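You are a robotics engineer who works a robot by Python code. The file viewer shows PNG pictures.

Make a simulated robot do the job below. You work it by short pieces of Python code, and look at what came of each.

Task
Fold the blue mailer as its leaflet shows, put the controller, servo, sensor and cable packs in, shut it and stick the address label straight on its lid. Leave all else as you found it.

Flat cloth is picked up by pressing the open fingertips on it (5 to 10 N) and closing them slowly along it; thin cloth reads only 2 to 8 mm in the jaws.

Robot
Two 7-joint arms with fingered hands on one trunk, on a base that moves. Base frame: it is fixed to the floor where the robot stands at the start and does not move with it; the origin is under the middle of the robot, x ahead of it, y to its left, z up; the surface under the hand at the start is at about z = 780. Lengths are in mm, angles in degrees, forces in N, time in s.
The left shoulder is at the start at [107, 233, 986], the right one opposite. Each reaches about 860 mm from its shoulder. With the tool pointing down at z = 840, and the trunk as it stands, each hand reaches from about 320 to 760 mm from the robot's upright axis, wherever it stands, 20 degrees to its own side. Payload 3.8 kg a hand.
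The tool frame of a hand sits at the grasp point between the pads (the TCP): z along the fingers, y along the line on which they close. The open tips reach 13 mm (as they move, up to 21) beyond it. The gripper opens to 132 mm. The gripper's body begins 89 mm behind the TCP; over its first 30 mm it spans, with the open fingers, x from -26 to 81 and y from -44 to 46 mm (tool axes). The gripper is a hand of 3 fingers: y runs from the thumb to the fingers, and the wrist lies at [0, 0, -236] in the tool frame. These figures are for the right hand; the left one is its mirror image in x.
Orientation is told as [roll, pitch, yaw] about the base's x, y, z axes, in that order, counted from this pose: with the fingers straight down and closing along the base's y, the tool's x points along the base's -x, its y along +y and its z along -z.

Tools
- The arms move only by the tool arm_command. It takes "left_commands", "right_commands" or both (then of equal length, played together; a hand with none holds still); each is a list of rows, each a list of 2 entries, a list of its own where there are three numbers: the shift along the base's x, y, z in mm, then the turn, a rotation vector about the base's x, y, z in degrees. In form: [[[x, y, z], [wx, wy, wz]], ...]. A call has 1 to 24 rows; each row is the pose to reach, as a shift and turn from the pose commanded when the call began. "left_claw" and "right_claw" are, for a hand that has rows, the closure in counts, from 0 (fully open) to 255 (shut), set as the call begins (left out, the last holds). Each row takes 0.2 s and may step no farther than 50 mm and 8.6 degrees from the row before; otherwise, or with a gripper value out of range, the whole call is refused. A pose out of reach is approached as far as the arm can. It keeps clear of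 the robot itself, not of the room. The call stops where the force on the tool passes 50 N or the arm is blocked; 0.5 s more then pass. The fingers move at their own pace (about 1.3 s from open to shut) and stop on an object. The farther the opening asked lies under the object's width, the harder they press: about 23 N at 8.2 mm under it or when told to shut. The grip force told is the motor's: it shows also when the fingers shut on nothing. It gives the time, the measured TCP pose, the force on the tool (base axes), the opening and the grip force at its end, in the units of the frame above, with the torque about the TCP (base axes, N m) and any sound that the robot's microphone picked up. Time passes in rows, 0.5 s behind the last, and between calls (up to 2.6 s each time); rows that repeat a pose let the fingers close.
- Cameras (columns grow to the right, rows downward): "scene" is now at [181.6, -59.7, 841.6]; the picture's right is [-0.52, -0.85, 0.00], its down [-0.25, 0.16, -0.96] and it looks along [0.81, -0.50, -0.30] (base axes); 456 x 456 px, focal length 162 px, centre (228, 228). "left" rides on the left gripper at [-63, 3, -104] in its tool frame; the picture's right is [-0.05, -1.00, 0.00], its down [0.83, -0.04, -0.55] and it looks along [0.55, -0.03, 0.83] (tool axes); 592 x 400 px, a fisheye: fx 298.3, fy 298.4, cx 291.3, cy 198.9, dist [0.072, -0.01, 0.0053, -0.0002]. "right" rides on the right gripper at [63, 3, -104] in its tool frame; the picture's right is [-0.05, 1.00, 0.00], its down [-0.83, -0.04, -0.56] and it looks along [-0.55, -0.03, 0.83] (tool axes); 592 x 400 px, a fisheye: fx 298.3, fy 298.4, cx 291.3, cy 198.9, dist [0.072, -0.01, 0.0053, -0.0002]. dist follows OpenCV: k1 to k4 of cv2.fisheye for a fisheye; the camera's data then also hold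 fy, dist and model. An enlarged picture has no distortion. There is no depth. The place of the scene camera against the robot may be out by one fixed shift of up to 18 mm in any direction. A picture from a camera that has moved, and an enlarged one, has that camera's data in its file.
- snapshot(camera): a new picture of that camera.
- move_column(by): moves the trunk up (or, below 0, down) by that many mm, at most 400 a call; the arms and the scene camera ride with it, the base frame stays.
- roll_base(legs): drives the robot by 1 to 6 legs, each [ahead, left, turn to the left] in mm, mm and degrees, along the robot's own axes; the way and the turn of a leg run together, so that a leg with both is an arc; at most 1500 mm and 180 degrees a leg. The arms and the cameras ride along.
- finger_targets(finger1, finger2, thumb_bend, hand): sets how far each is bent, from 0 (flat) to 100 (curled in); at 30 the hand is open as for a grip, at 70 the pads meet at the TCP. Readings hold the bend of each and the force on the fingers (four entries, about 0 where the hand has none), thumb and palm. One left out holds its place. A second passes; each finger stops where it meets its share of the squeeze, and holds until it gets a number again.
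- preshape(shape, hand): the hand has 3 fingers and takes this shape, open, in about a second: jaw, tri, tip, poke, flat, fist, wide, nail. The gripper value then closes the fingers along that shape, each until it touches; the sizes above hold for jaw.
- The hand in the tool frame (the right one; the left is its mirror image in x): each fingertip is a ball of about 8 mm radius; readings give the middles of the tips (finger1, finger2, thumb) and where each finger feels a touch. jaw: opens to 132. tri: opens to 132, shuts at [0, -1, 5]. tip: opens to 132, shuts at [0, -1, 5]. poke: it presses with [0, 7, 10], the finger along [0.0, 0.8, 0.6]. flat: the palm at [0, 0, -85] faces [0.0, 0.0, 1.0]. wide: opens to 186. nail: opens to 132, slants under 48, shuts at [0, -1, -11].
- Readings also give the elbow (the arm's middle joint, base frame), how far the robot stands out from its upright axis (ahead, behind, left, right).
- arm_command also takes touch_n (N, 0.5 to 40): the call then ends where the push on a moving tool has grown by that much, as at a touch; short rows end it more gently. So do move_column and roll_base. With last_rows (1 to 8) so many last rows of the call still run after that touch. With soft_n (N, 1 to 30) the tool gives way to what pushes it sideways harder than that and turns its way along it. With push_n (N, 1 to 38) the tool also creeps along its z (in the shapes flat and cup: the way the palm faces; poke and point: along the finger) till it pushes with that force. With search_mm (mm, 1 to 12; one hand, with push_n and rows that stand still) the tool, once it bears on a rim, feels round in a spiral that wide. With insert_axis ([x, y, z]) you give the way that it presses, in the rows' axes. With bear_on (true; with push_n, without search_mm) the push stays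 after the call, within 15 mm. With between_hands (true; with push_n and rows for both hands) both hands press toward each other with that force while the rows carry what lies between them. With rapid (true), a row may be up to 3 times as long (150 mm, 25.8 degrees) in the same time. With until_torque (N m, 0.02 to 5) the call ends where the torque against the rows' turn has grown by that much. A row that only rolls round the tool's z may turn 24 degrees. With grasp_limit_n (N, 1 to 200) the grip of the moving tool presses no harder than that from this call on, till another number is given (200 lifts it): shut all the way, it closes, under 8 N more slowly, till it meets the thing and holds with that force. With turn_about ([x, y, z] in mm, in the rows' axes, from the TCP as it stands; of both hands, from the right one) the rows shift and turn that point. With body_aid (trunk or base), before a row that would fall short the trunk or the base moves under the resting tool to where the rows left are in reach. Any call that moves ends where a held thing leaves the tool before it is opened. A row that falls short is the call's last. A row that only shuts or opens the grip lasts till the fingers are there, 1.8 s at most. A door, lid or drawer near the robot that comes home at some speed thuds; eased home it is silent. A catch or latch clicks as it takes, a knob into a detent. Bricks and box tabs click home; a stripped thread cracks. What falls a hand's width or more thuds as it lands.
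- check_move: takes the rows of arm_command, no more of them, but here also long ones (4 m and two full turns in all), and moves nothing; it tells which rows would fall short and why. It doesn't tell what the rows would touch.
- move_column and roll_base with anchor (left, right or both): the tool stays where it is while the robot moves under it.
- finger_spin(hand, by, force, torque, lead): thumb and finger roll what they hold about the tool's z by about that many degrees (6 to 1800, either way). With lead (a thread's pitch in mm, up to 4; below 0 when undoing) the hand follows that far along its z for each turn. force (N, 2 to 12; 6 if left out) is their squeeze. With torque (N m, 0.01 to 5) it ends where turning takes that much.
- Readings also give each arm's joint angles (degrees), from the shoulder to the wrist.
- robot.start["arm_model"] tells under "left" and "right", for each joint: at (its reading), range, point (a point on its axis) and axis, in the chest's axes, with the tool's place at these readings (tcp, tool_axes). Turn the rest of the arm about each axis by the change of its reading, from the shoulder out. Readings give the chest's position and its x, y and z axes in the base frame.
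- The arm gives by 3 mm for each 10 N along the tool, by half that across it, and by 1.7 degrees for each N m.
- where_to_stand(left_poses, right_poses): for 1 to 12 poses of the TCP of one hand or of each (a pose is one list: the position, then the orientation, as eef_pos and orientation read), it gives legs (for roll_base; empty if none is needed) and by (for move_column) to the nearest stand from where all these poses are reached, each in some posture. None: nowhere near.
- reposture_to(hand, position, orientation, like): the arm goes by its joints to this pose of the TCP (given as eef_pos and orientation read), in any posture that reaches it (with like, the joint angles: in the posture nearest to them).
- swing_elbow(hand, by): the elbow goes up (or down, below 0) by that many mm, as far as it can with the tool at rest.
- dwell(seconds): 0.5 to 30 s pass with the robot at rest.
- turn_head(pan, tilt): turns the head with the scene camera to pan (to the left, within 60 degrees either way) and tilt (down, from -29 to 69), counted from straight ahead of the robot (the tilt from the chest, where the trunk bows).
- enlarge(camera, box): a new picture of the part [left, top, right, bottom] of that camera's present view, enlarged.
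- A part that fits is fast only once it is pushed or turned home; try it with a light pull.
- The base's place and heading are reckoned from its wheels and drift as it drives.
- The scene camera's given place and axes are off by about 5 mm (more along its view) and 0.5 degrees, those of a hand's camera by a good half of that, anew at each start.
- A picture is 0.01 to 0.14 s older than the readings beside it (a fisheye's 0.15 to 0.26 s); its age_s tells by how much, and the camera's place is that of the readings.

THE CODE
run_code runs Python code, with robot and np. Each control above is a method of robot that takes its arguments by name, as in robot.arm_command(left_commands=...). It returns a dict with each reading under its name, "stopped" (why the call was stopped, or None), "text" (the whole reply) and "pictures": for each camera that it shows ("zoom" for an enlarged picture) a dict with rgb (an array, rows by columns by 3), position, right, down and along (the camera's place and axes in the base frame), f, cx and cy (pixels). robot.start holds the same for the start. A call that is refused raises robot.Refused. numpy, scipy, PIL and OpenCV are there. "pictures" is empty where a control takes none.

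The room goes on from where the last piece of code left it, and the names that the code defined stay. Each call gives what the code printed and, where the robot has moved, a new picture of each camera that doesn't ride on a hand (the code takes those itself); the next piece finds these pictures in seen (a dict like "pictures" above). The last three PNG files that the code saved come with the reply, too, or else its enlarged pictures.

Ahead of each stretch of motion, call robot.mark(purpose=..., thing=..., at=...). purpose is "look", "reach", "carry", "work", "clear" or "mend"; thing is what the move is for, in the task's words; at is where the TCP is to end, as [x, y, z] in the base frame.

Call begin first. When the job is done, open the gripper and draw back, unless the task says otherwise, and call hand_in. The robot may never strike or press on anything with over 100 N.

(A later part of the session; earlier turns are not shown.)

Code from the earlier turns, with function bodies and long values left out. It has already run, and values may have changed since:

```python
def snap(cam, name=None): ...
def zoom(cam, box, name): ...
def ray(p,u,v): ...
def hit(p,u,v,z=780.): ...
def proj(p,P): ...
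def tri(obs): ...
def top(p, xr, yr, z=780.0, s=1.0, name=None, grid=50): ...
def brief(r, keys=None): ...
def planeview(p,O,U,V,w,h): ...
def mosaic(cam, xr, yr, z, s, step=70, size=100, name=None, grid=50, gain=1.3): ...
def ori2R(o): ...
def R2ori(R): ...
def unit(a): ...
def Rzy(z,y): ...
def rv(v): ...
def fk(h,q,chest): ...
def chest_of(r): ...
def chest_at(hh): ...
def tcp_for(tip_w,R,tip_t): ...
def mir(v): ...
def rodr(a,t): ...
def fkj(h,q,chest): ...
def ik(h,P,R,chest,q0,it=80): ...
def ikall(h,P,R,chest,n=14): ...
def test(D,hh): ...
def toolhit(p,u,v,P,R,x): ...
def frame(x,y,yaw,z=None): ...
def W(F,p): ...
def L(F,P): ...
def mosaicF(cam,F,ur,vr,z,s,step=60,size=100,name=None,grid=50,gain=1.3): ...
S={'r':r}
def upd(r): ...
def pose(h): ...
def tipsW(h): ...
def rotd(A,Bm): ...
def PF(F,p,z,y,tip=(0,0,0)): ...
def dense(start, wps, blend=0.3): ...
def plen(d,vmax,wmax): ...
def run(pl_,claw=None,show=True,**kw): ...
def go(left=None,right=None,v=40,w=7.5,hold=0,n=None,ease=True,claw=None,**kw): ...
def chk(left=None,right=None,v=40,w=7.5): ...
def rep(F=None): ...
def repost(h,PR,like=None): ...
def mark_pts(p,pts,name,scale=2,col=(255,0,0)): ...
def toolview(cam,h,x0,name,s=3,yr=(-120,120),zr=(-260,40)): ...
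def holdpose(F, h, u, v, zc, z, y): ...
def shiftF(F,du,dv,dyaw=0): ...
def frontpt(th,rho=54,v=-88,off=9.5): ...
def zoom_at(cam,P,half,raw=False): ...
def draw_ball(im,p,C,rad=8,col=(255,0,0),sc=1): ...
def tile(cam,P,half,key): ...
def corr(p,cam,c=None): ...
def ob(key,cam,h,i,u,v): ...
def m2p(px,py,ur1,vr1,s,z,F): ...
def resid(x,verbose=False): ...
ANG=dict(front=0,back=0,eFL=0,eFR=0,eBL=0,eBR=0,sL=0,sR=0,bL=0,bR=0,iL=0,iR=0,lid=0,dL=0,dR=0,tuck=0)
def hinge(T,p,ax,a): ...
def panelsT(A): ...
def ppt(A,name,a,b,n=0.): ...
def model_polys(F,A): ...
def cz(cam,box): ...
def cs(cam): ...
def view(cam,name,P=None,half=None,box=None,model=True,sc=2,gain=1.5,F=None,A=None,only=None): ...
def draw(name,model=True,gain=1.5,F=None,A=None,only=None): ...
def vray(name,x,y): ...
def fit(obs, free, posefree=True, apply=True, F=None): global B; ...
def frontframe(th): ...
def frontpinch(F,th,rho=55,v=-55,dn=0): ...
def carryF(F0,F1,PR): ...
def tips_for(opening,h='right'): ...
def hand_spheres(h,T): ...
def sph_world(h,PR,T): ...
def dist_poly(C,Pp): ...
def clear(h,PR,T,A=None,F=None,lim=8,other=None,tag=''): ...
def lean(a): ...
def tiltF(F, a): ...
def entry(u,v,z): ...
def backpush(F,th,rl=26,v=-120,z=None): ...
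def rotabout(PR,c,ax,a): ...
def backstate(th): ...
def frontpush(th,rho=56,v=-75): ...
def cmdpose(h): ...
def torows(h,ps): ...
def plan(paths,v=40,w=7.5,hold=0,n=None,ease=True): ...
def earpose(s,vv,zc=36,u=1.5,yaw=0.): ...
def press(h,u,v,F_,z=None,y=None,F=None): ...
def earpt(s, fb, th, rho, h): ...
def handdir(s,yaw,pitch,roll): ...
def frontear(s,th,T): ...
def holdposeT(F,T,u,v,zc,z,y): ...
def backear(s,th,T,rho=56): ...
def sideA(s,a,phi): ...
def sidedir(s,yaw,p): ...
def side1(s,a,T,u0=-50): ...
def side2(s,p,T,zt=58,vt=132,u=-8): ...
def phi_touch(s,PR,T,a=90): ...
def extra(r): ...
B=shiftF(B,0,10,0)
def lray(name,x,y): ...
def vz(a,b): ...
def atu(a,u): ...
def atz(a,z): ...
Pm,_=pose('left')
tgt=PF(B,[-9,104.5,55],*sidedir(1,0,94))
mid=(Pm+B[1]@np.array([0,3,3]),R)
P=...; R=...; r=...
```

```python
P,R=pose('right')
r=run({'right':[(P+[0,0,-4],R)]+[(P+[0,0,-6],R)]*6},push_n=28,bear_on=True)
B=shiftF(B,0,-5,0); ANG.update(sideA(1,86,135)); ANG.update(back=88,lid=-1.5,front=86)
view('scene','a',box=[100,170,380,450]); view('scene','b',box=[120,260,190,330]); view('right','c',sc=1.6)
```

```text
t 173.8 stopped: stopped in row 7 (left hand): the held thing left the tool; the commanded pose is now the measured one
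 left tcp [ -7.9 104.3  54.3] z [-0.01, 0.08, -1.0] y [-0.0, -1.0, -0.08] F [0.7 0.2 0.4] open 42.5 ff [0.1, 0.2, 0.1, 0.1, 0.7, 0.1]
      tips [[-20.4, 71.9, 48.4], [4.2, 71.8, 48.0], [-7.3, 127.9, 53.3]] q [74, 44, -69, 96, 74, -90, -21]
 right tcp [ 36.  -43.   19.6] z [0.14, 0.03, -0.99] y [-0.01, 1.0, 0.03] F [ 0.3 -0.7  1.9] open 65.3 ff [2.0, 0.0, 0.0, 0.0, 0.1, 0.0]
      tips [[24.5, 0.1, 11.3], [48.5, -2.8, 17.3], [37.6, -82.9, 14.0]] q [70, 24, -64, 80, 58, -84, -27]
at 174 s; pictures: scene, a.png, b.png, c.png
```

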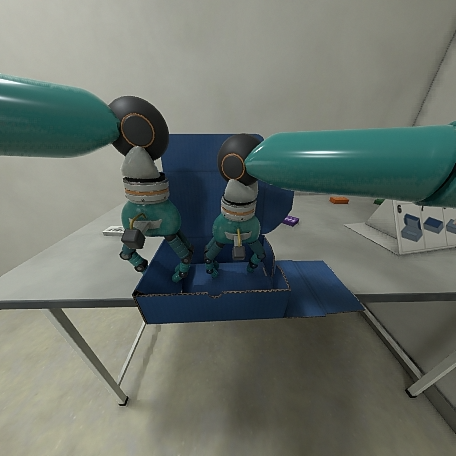

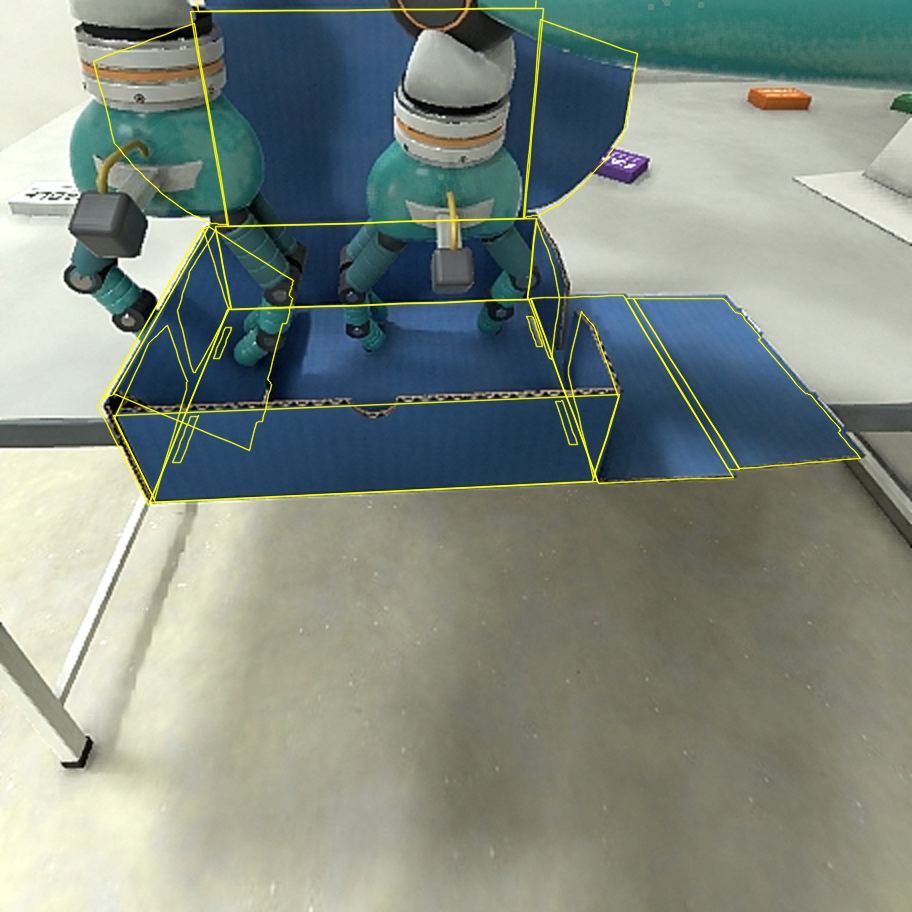

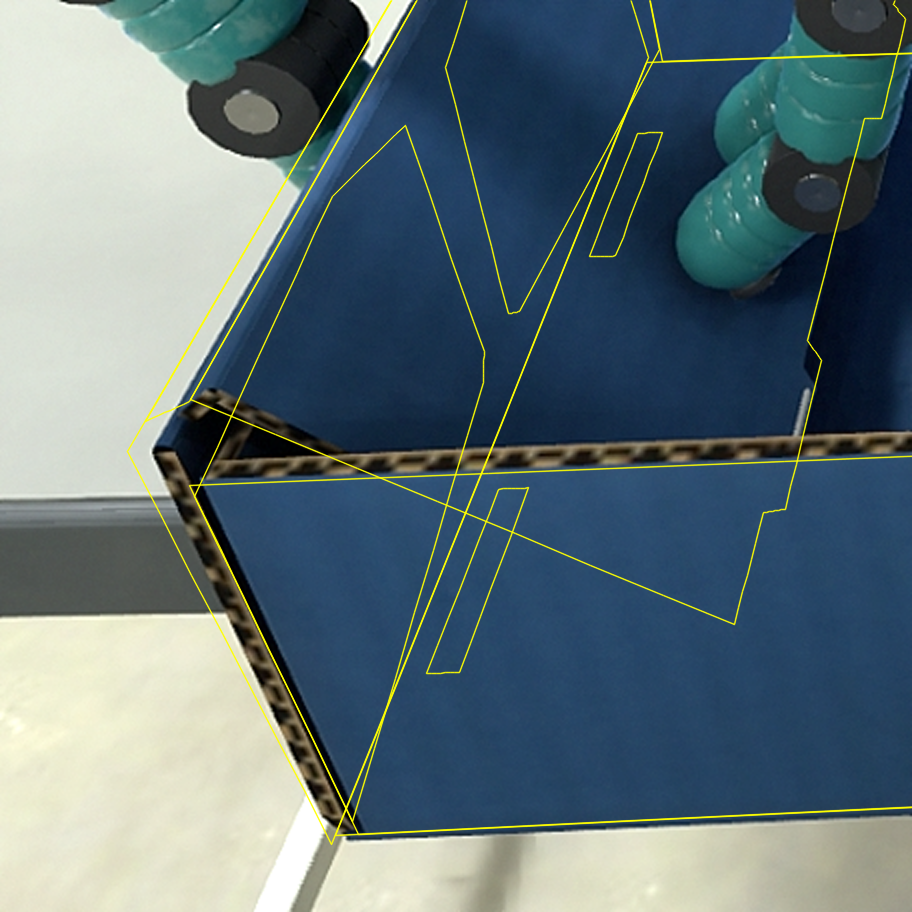

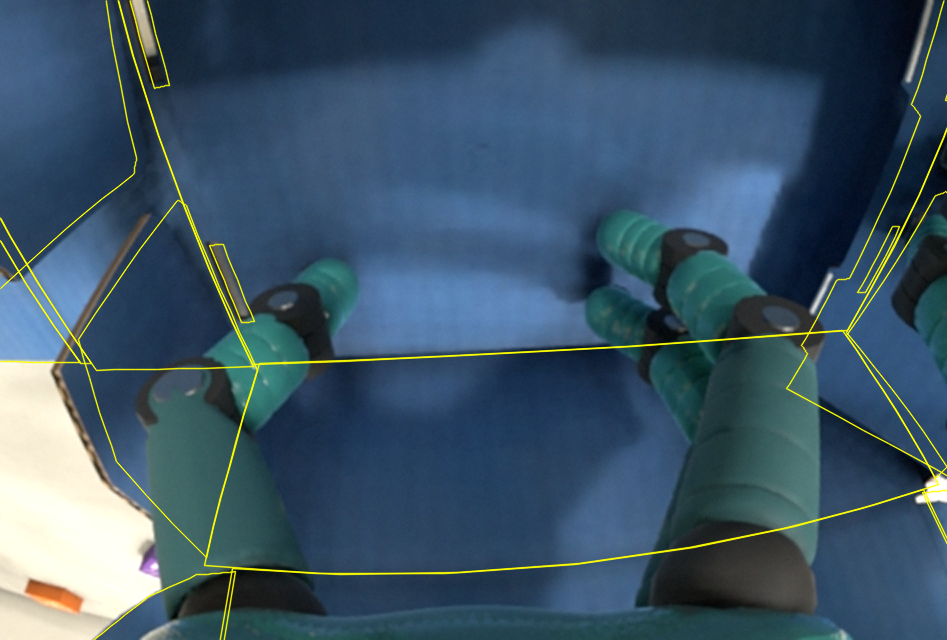

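```python
tgt=PF(B,[-9,99,55],*sidedir(1,0,94)); hp=holdposeT(B,np.array(S['r']['right_fingertips']),29,-42,11-0.37*31,lean(8),[0,1,0])
r=go(left=[tgt],right=[hp],n=3,hold=3,claw={'left':170}); print(r['left_fingertips'],r['left_finger_force'])
view('scene','a',box=[128,283,156,311],model=False,gain=2.2); view('left','c',box=[310,0,410,100],model=False,sc=1.6,gain=2.2)
```

```text
t 176.3 stopped: None
 left tcp [-9.5 99.2 55. ] z [0.0, 0.07, -1.0] y [-0.0, -1.0, -0.07] F [ 0.4  0.2 -0.5] open 42.3 ff [0.2, 0.0, 0.0, 0.0, 1.4, 0.0]
      tips [[-21.5, 70.3, 48.0], [3.0, 69.3, 47.9], [-10.2, 130.4, 52.8]] q [74, 42, -69, 96, 74, -89, -20]
 right tcp [ 36.5 -41.3  17.8] z [0.14, 0.03, -0.99] y [-0.01, 1.0, 0.03] F [ 4.3  6.  24.3] open 64.9 ff [0.0, 0.0, 0.1, 0.1, 24.5, 0.0]
      tips [[25.7, -0.4, 12.3], [49.0, -1.1, 15.6], [37.3, -81.5, 12.6]] q [70, 24, -64, 79, 58, -84, -28]
[[-12.0, 29.3, 4.9], [12.5, 30.3, 4.9], [-0.8, -31.0, 4.4]] 0.0
at 176 s; pictures: scene, a.png, c.png
```

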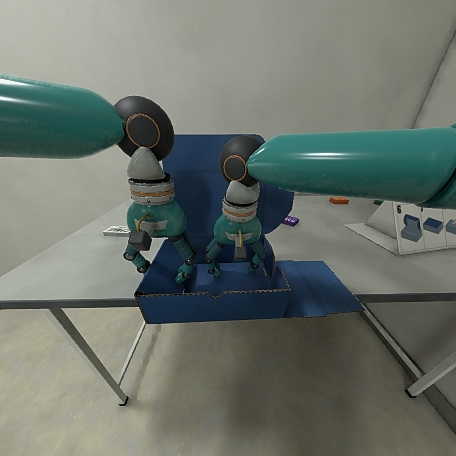

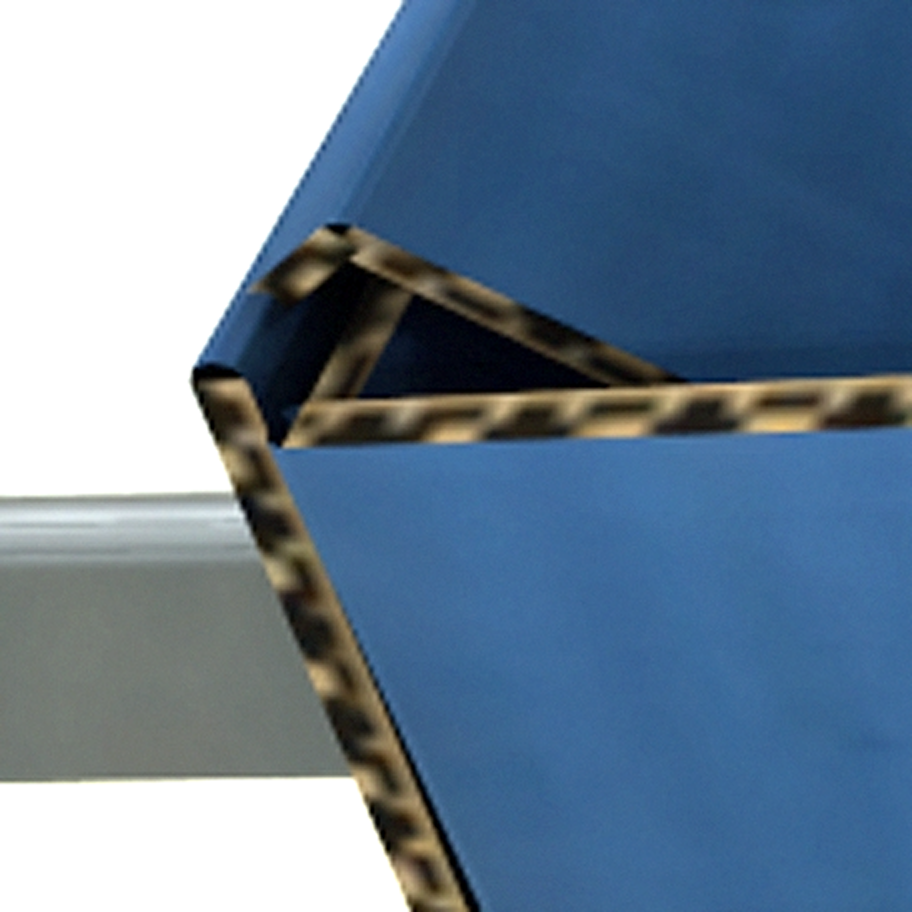

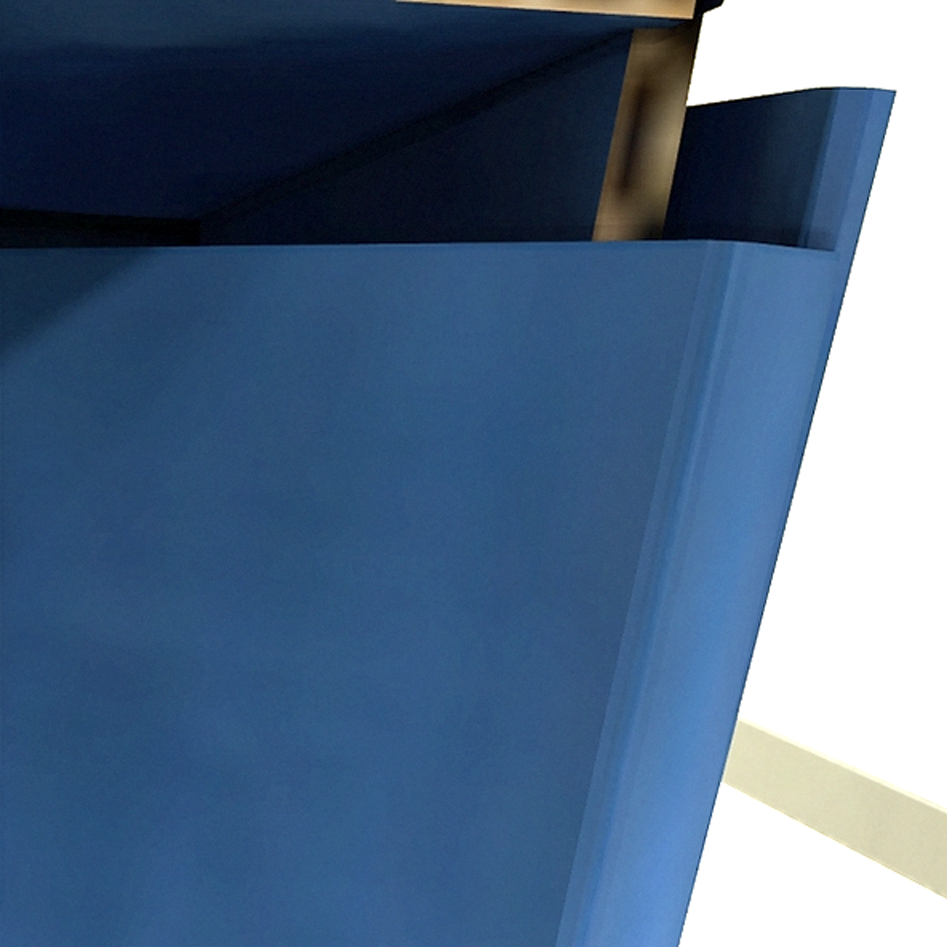

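```python
import inspect
print(ANG)
print(B)
rep()
```

```text
{'front': 86, 'back': 88, 'eFL': 86, 'eFR': np.float64(84.52384501885749), 'eBL': 86, 'eBR': np.float64(91.23161729576316), 'sL': 86, 'sR': 0, 'bL': 67.5, 'bR': 0, 'iL': 67.5, 'iR': 0, 'lid': -1.5, 'dL': 0, 'dR': 0, 'tuck': 0}
(array([ 301.4, -215. ,  780. ]), array([[ 1. , -0.2,  0. ],
       [ 0.2,  1. ,  0. ],
       [ 0. ,  0. ,  1. ]]))
t 176.3 stopped: None
 left tcp [-9.5 99.2 55. ] z [0.0, 0.07, -1.0] y [-0.0, -1.0, -0.07] F [ 0.4  0.2 -0.5] open 42.3 ff [0.2, 0.0, 0.0, 0.0, 1.4, 0.0]
      tips [[-21.5, 70.3, 48.0], [3.0, 69.3, 47.9], [-10.2, 130.4, 52.8]] q [74, 42, -69, 96, 74, -89, -20]
 right tcp [ 36.5 -41.3  17.8] z [0.14, 0.03, -0.99] y [-0.01, 1.0, 0.03] F [ 4.3  6.  24.3] open 64.9 ff [0.0, 0.0, 0.1, 0.1, 24.5, 0.0]
      tips [[25.7, -0.4, 12.3], [49.0, -1.1, 15.6], [37.3, -81.5, 12.6]] q [70, 24, -64, 79, 58, -84, -28]
at 176 s; pictures: none, as the robot has not moved
```

```python
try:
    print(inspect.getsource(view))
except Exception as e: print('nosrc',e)
a=snap('left','L0'); b=snap('right','R0'); c=snap('scene','S0')
print(type(a), a.keys() if isinstance(a,dict) else '')
```

```text
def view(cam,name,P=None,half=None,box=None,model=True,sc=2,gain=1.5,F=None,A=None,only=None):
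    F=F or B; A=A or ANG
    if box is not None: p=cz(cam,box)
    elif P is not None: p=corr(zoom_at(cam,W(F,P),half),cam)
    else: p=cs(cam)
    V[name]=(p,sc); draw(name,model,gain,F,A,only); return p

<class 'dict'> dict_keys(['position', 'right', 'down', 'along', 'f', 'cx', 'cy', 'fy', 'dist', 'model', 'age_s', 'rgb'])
at 176 s; pictures: L0.png, R0.png, S0.png
```

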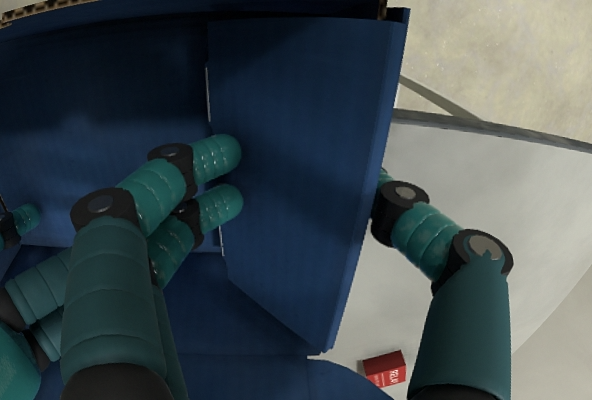

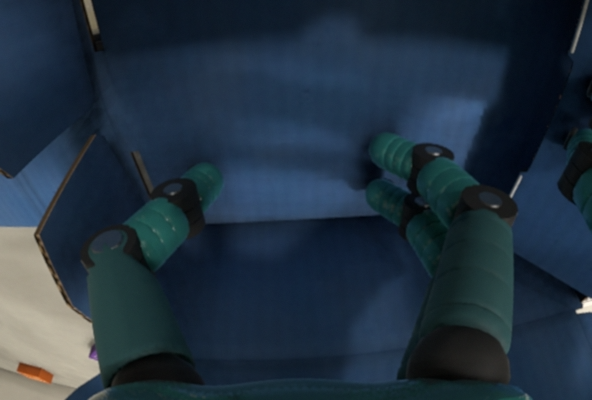

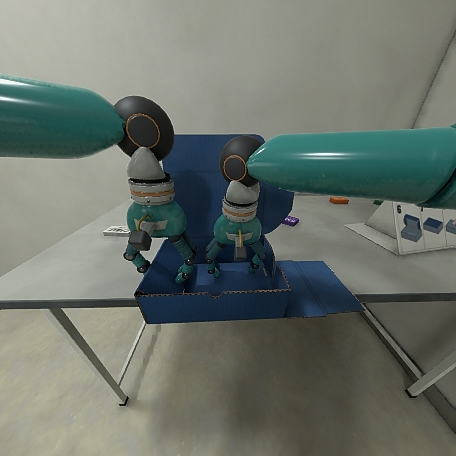

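```python
view('left','a',box=[290,320,360,375],model=False,gain=2.0)
view('left','b',box=[350,0,430,60],model=False,gain=2.0)
view('scene','c',box=[125,270,175,320],model=False,gain=2.0)
```

```text
at 176 s; pictures: a.png, b.png, c.png
```

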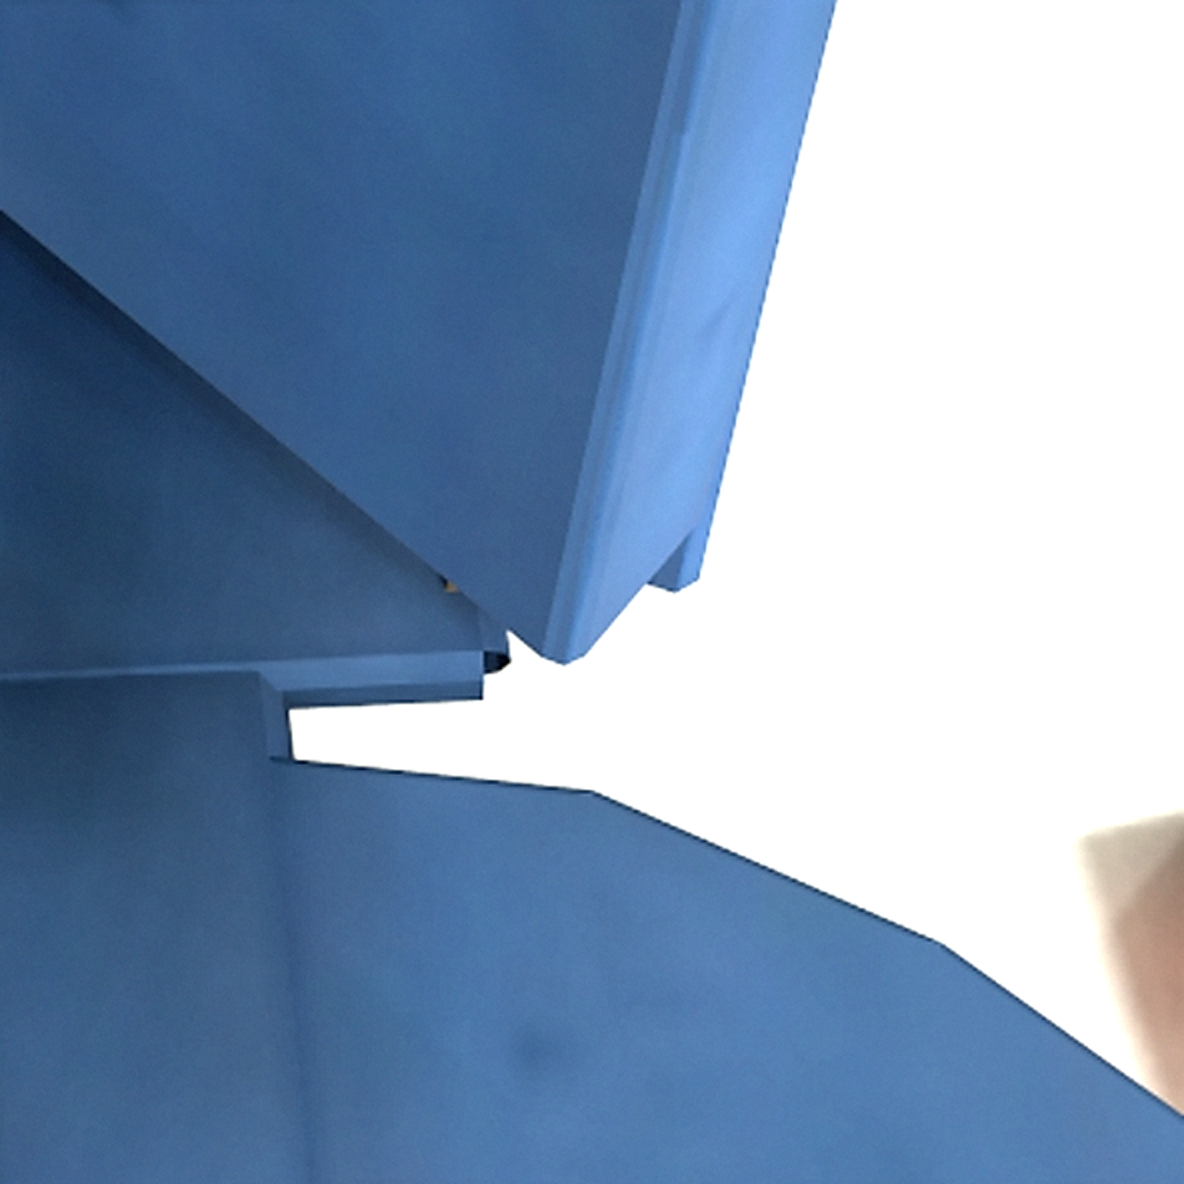

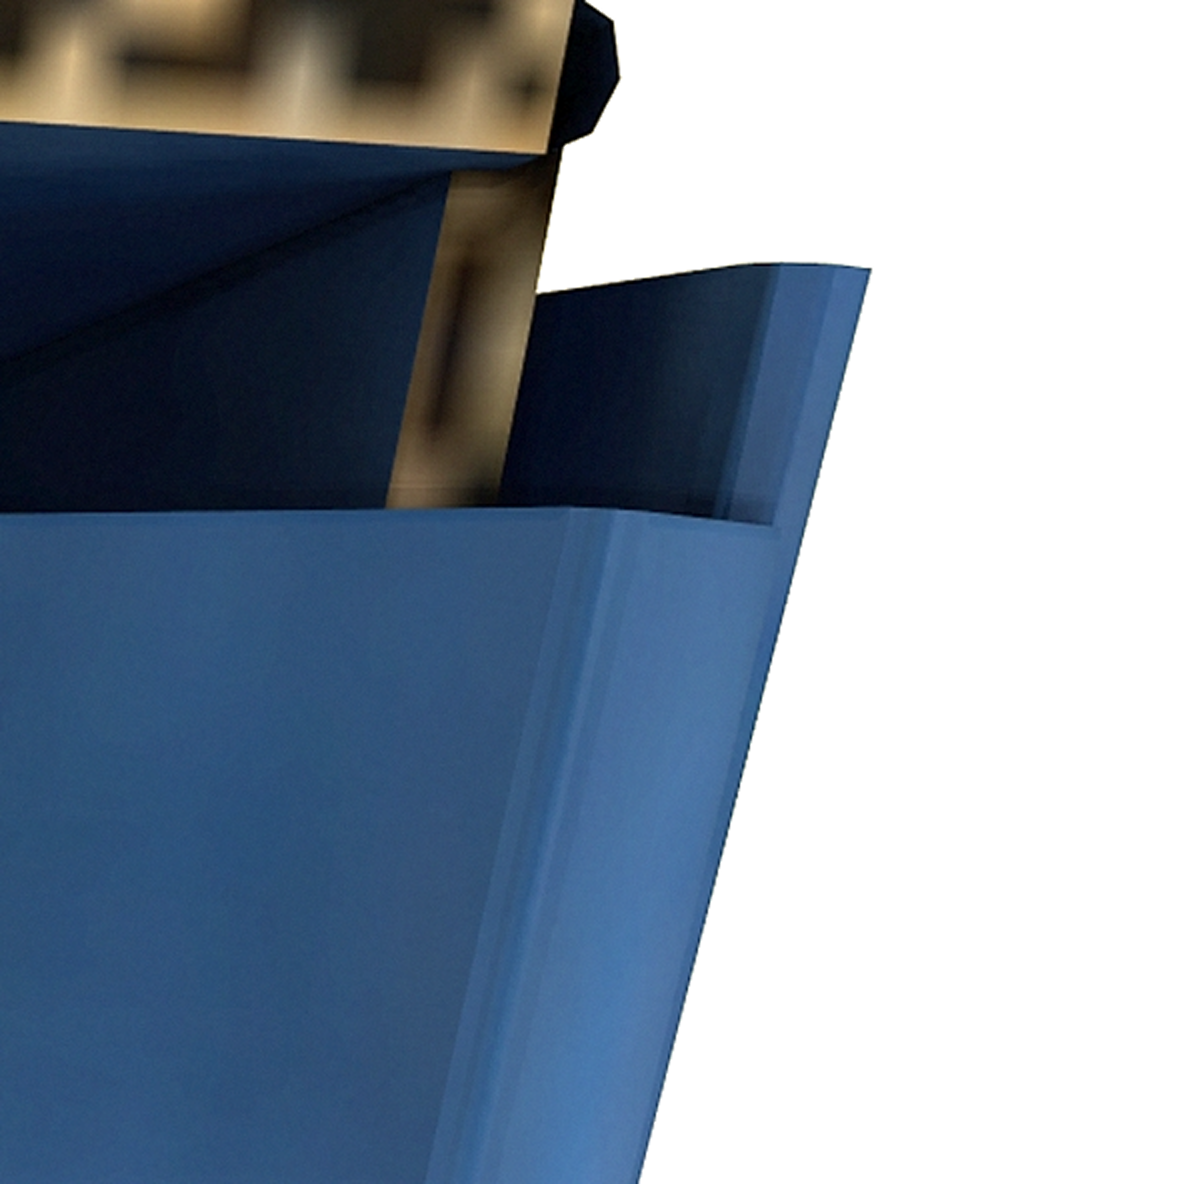

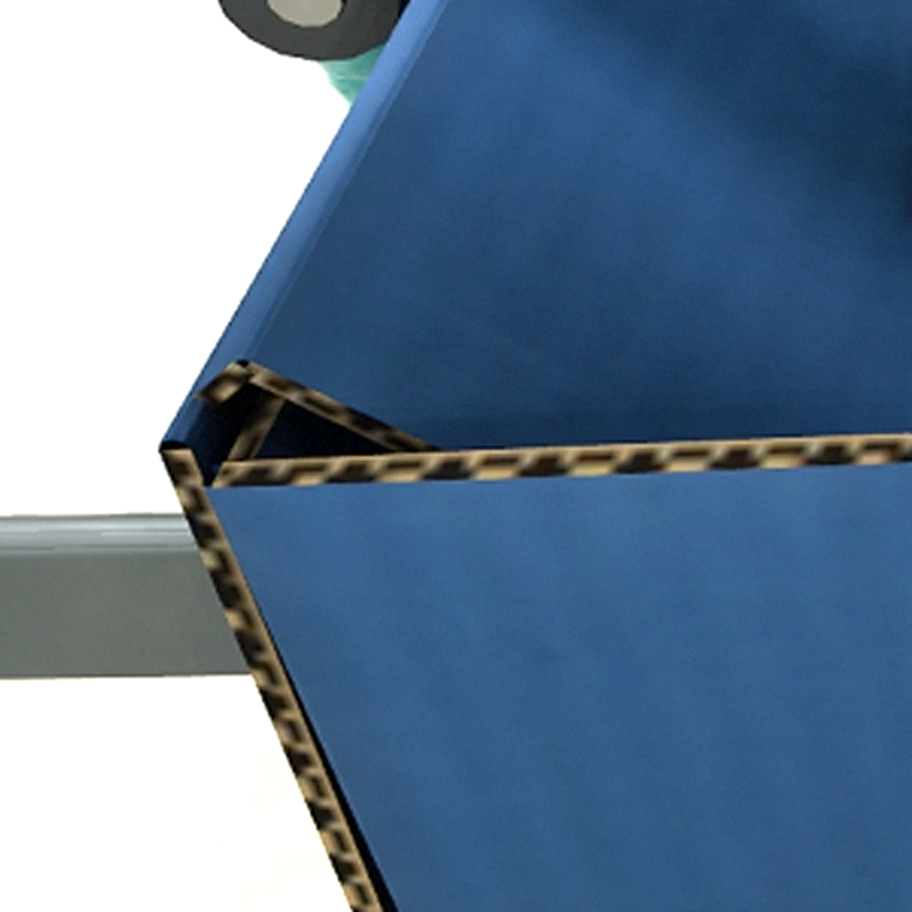

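```python
def rel(left=None,right=None,F=None,show=True,**kw):
    # rows in box axes: lists of ([du,dv,dz],[wu,wv,wz])
    F=F or B; a={}
    for h,rows in (('left',left),('right',right)):
        if rows is not None: a[h+'_commands']=[[(F[1]@np.array(p,float)).round(2).tolist(),(F[1]@np.array(w,float)).round(3).tolist()] for p,w in rows]
    r=upd(robot.arm_command(**a,**kw))
    if show: rep(); extra(r)
    return r
robot.mark(purpose='work',thing='mailer left side wall',at=W(B,[4,96,55]).round(0).tolist())
r=rel(left=[([6,0,0],[0,0,0]),([13,-0.5,1],[0,0,0]),([14,-2,2],[0,0,0]),([14,-3.5,2],[0,0,0])],
      right=[([0,0,-1],[-1.1,0,0]),([0,0,-2],[-2.2,0,0]),([0,0,-2],[-2.2,0,0]),([0,0,-2],[-2.2,0,0])])
view('scene','c',box=[125,270,175,320],model=False,gain=2.0)
```

```text
t 177.7 stopped: None
 left tcp [ 2.3 96.2 58.2] z [0.0, 0.07, -1.0] y [-0.0, -1.0, -0.07] F [-0.4  0.9  0.5] open 44.9 ff [0.0, 0.1, 0.0, 0.1, 2.3, 0.0]
      tips [[-9.7, 67.3, 51.2], [14.8, 66.3, 51.1], [2.0, 128.9, 57.3]] q [75, 41, -69, 92, 74, -89, -22]
 right tcp [ 36.7 -37.9  17.8] z [0.14, 0.02, -0.99] y [-0.01, 1.0, 0.02] F [ 2.   5.  28.5] open 66.7 ff [10.8, 0.0, 0.0, 0.0, 17.3, 0.0]
      tips [[24.9, 1.0, 12.1], [49.2, 2.2, 15.1], [37.1, -78.8, 12.7]] q [71, 24, -64, 78, 58, -84, -28]
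["left joints allow a turn about the tool's z of: [150.0, -210.0]", "right joints allow a turn about the tool's z of: [240.0, -150.0]"]
at 178 s; pictures: scene, c.png
```

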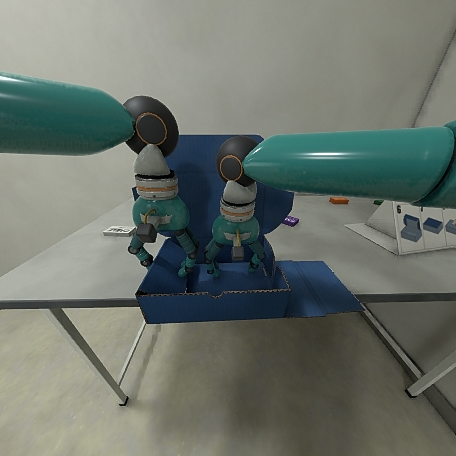

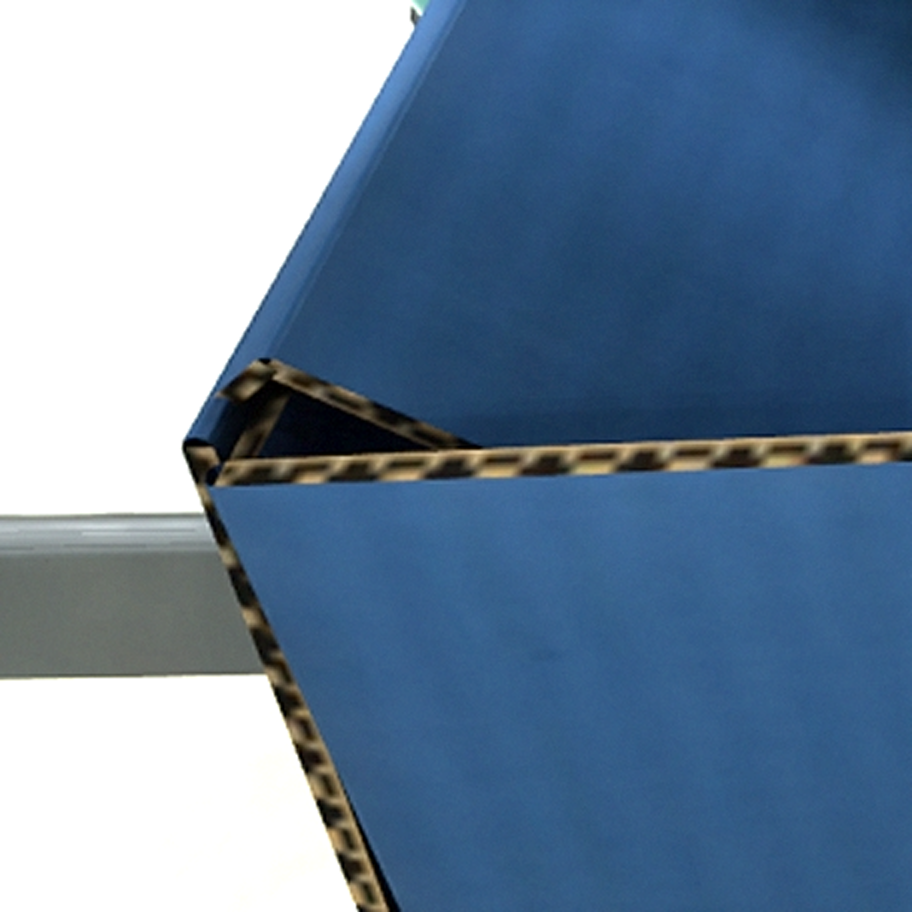

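```python
r=upd(robot.finger_targets(finger1=70,finger2=70,hand='left')); rep(); extra(r); print(r['left_bend'])
view('scene','c',box=[125,270,175,320],model=False,gain=2.0)
view('left','a',model=False,gain=1.6)
```

```text
t 179.6 stopped: None
 left tcp [ 2.4 94.7 58. ] z [0.0, 0.07, -1.0] y [-0.0, -1.0, -0.07] F [0.4 0.8 2. ] open 27.0 ff [0.0, 2.0, 0.0, 0.0, 3.1, 0.0]
      tips [[-9.5, 87.7, 53.0], [14.3, 92.9, 56.4], [2.4, 127.8, 55.7]] q [74, 41, -69, 92, 74, -89, -22]
 right tcp [ 36.  -41.1  18.9] z [0.13, 0.02, -0.99] y [-0.01, 1.0, 0.02] F [ 2.2  1.8 29. ] open 65.0 ff [13.3, 0.0, 0.0, 0.1, 15.9, 0.0]
      tips [[24.3, -0.2, 13.9], [48.6, -1.0, 16.4], [36.8, -81.9, 14.0]] q [70, 24, -64, 78, 59, -84, -28]
[]
[70.0, 74.0, 56.0]
at 180 s; pictures: scene, c.png, a.png
```

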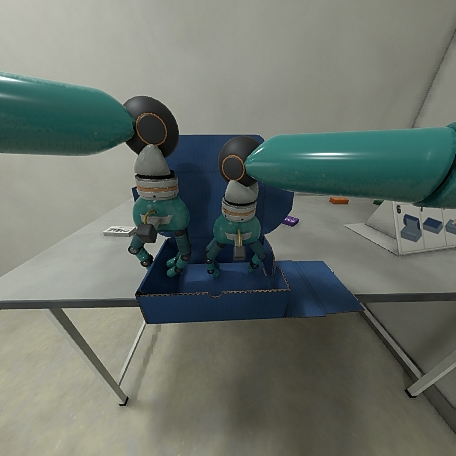

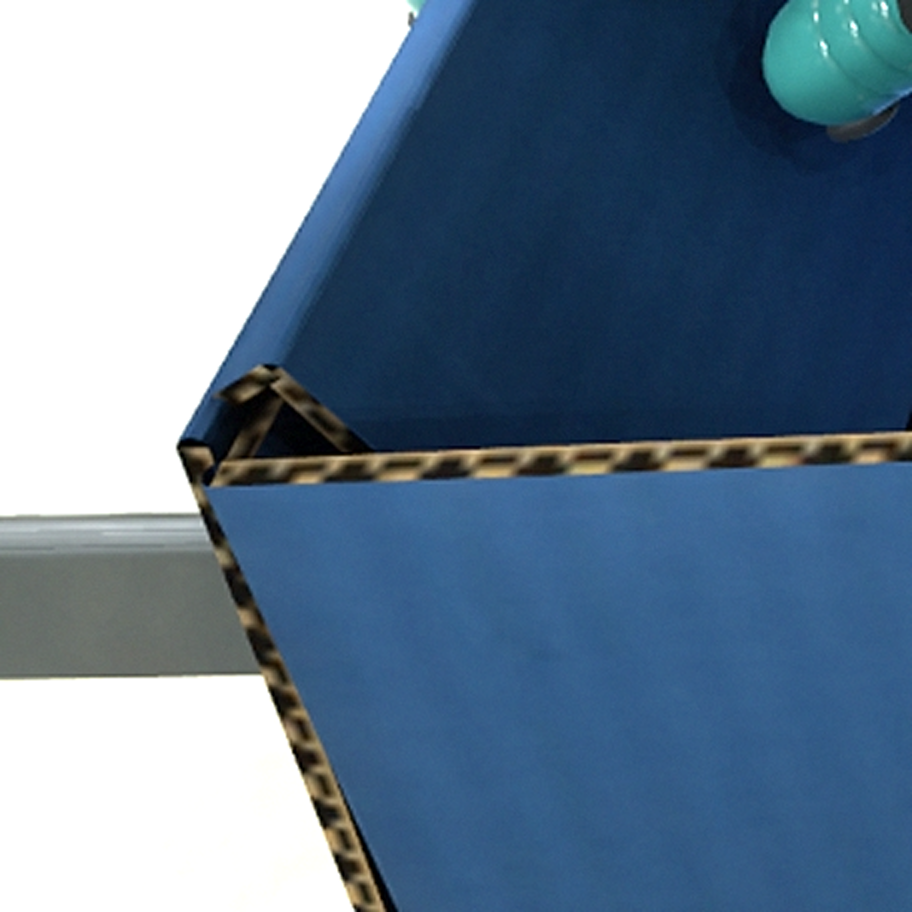

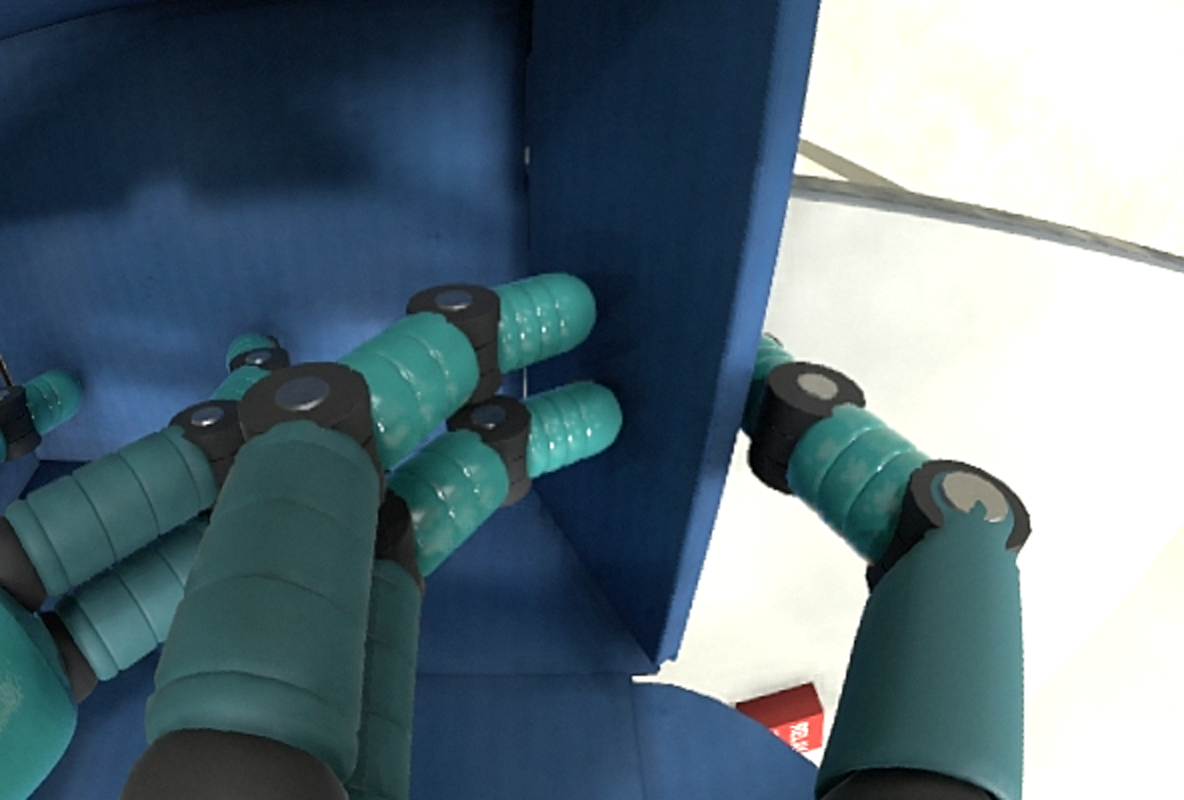

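```python
r=rel(left=[([0,0,-3],[0,0,0])],grasp_limit_n=8,show=False)
r=upd(robot.finger_targets(thumb_bend=70,hand='left')); rep(); extra(r); print(r['left_bend'])
view('scene','c',box=[125,270,175,320],model=False,gain=2.0)
```

```text
t 181.1 stopped: None
 left tcp [ 3.6 97.  54.9] z [-0.0, 0.07, -1.0] y [0.0, -1.0, -0.07] F [0.3 1.1 1.9] open 26.9 ff [1.0, 0.3, 0.0, 0.0, 2.3, 0.1]
      tips [[-7.8, 89.8, 49.0], [15.4, 88.4, 48.3], [4.0, 130.7, 50.8]] q [74, 41, -69, 92, 74, -89, -22]
 right tcp [ 36.  -40.9  18.5] z [0.13, 0.03, -0.99] y [-0.01, 1.0, 0.03] F [ 1.9  2.8 27.6] open 64.8 ff [14.4, 0.1, 0.0, 0.1, 13.5, 0.0]
      tips [[24.3, 0.0, 13.6], [48.6, -0.8, 16.0], [36.8, -81.7, 13.6]] q [70, 24, -64, 78, 58, -84, -28]
[]
[70.0, 69.0, 59.0]
at 181 s; pictures: scene, c.png
```

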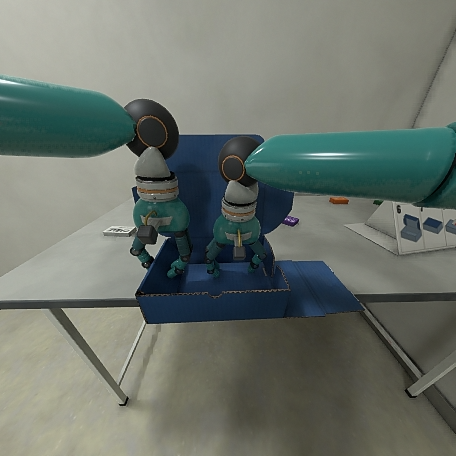

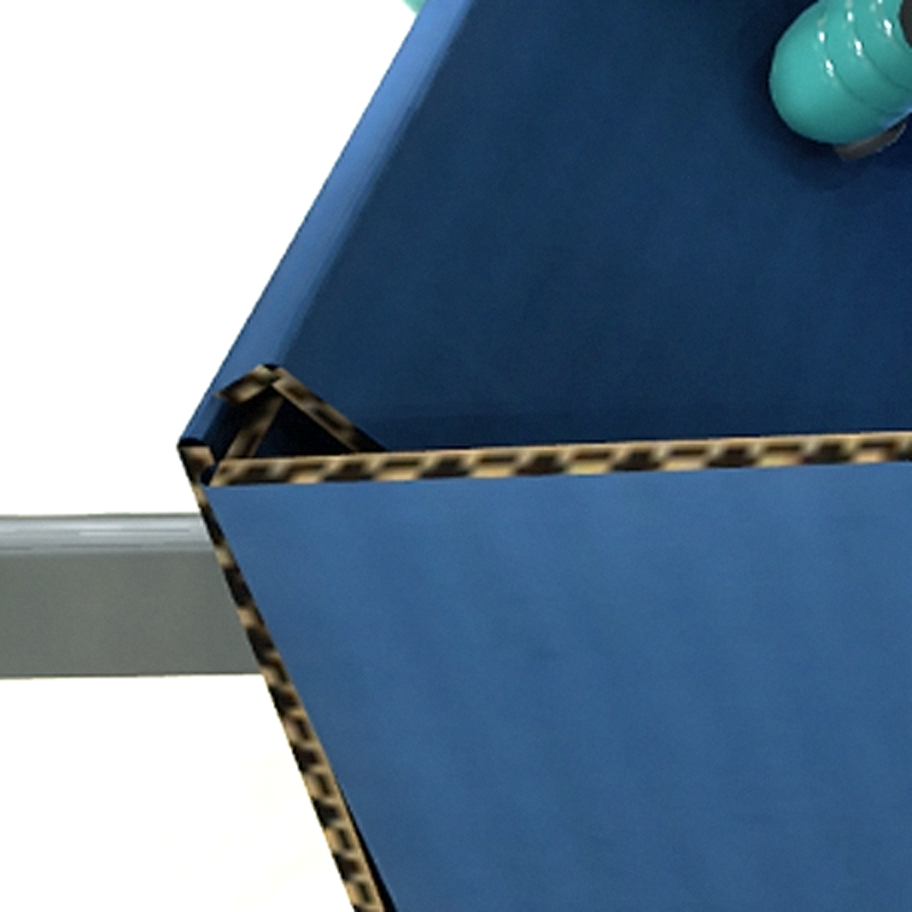

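```python
r=rel(left=[([0,d,-0.4*d],[0,0,0]) for d in (0,0,1,2,3,4,5,6)],grasp_limit_n=12,left_claw=240); print(r['left_bend'],r['left_finger_force'])
view('scene','c',box=[125,270,175,320],model=False,gain=2.0)
view('left','a',model=False,gain=1.6)
```

```text
t 183.4 stopped: None
 left tcp [  2.4 101.8  53.5] z [-0.0, 0.07, -1.0] y [0.0, -1.0, -0.07] F [-0.4  6.   2. ] open 13.9 ff [2.0, 1.2, 0.0, 0.1, 9.5, 0.1]
      tips [[-9.5, 101.7, 50.6], [14.2, 100.4, 51.0], [3.0, 125.7, 51.8]] q [74, 42, -69, 92, 74, -89, -22]
 right tcp [ 36.  -41.2  18.8] z [0.13, 0.03, -0.99] y [-0.01, 1.0, 0.03] F [ 1.9  0.6 29.5] open 65.2 ff [14.2, 0.1, 0.0, 0.0, 15.1, 0.0]
      tips [[24.2, -0.3, 13.9], [48.5, -1.1, 16.3], [36.7, -82.0, 13.9]] q [70, 24, -64, 78, 59, -84, -28]
["left joints allow a turn about the tool's z of: [150.0, -210.0]"]
[73.0, 73.0, 60.0] 12.3
at 184 s; pictures: scene, c.png, a.png
```

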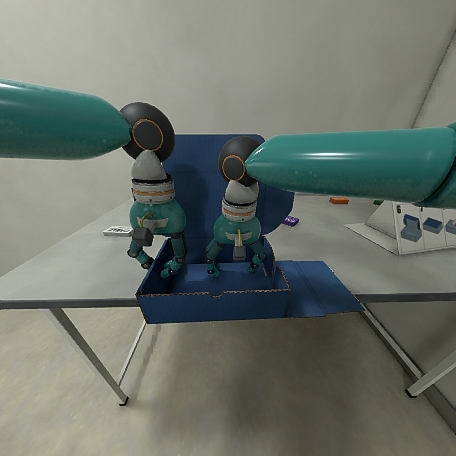

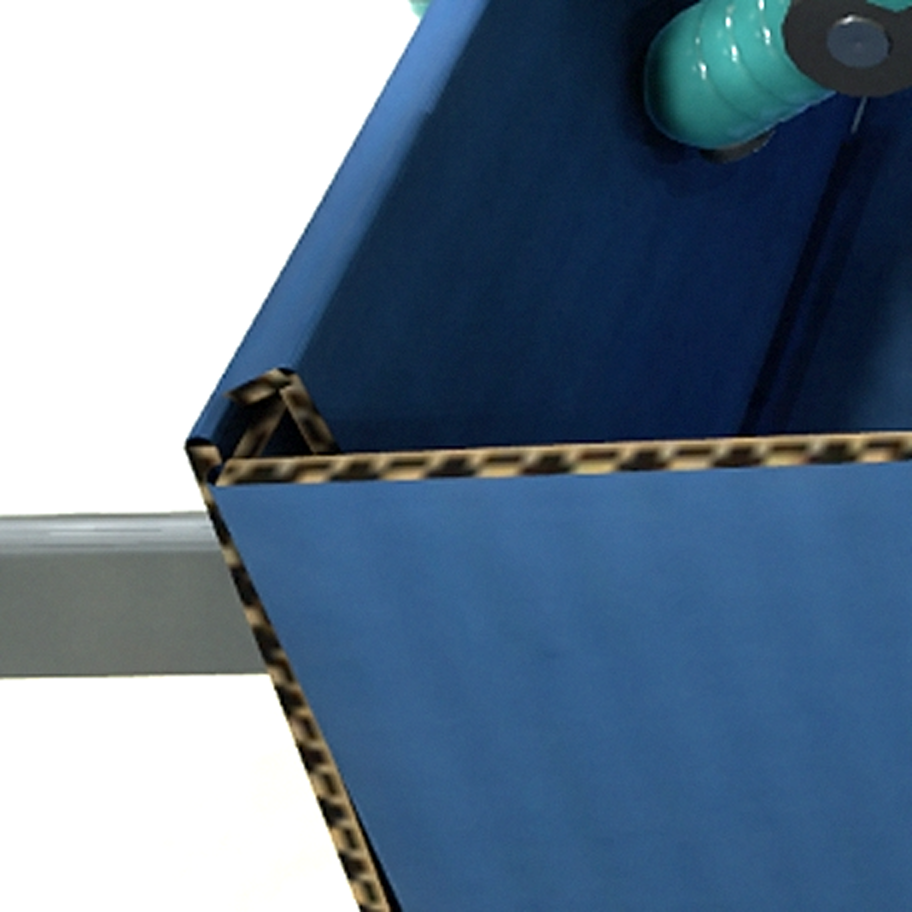

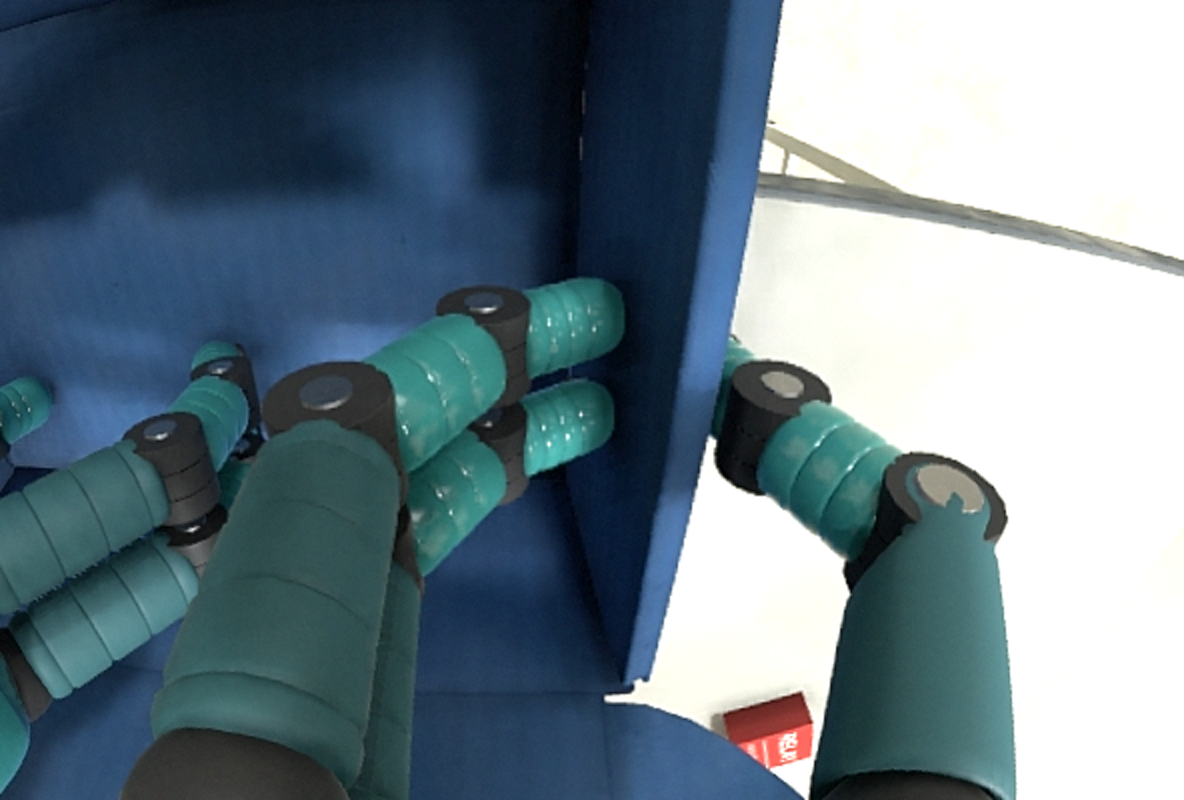

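```python
r=rel(left=[([0,d,-0.8*d],[0,0,0]) for d in (1,2,3,4,4,4)]); print(r['left_bend'],r['left_finger_force'])
view('scene','c',box=[125,262,185,322],model=False,gain=2.0)
view('left','a',box=[250,0,400,150],model=False,gain=2.5)
```

```text
t 185.1 stopped: None
 left tcp [  3.8 105.3  51.2] z [0.0, 0.07, -1.0] y [0.0, -1.0, -0.07] F [-0.9  2.4  6.1] open 12.6 ff [3.6, 2.6, 0.0, 0.0, 9.0, 0.0]
      tips [[-7.7, 105.9, 48.5], [15.7, 104.6, 48.0], [4.4, 127.1, 49.4]] q [74, 42, -69, 93, 73, -89, -23]
 right tcp [ 36.  -41.4  18.8] z [0.14, 0.02, -0.99] y [-0.0, 1.0, 0.02] F [ 2.6  1.3 29.5] open 65.2 ff [13.2, 0.0, 0.0, 0.0, 15.9, 0.0]
      tips [[24.3, -0.4, 13.8], [48.6, -1.3, 16.3], [36.6, -82.2, 13.9]] q [70, 24, -64, 78, 58, -84, -28]
["left joints allow a turn about the tool's z of: [150.0, -210.0]"]
[74.0, 73.0, 61.0] 11.8
at 185 s; pictures: scene, c.png, a.png
```

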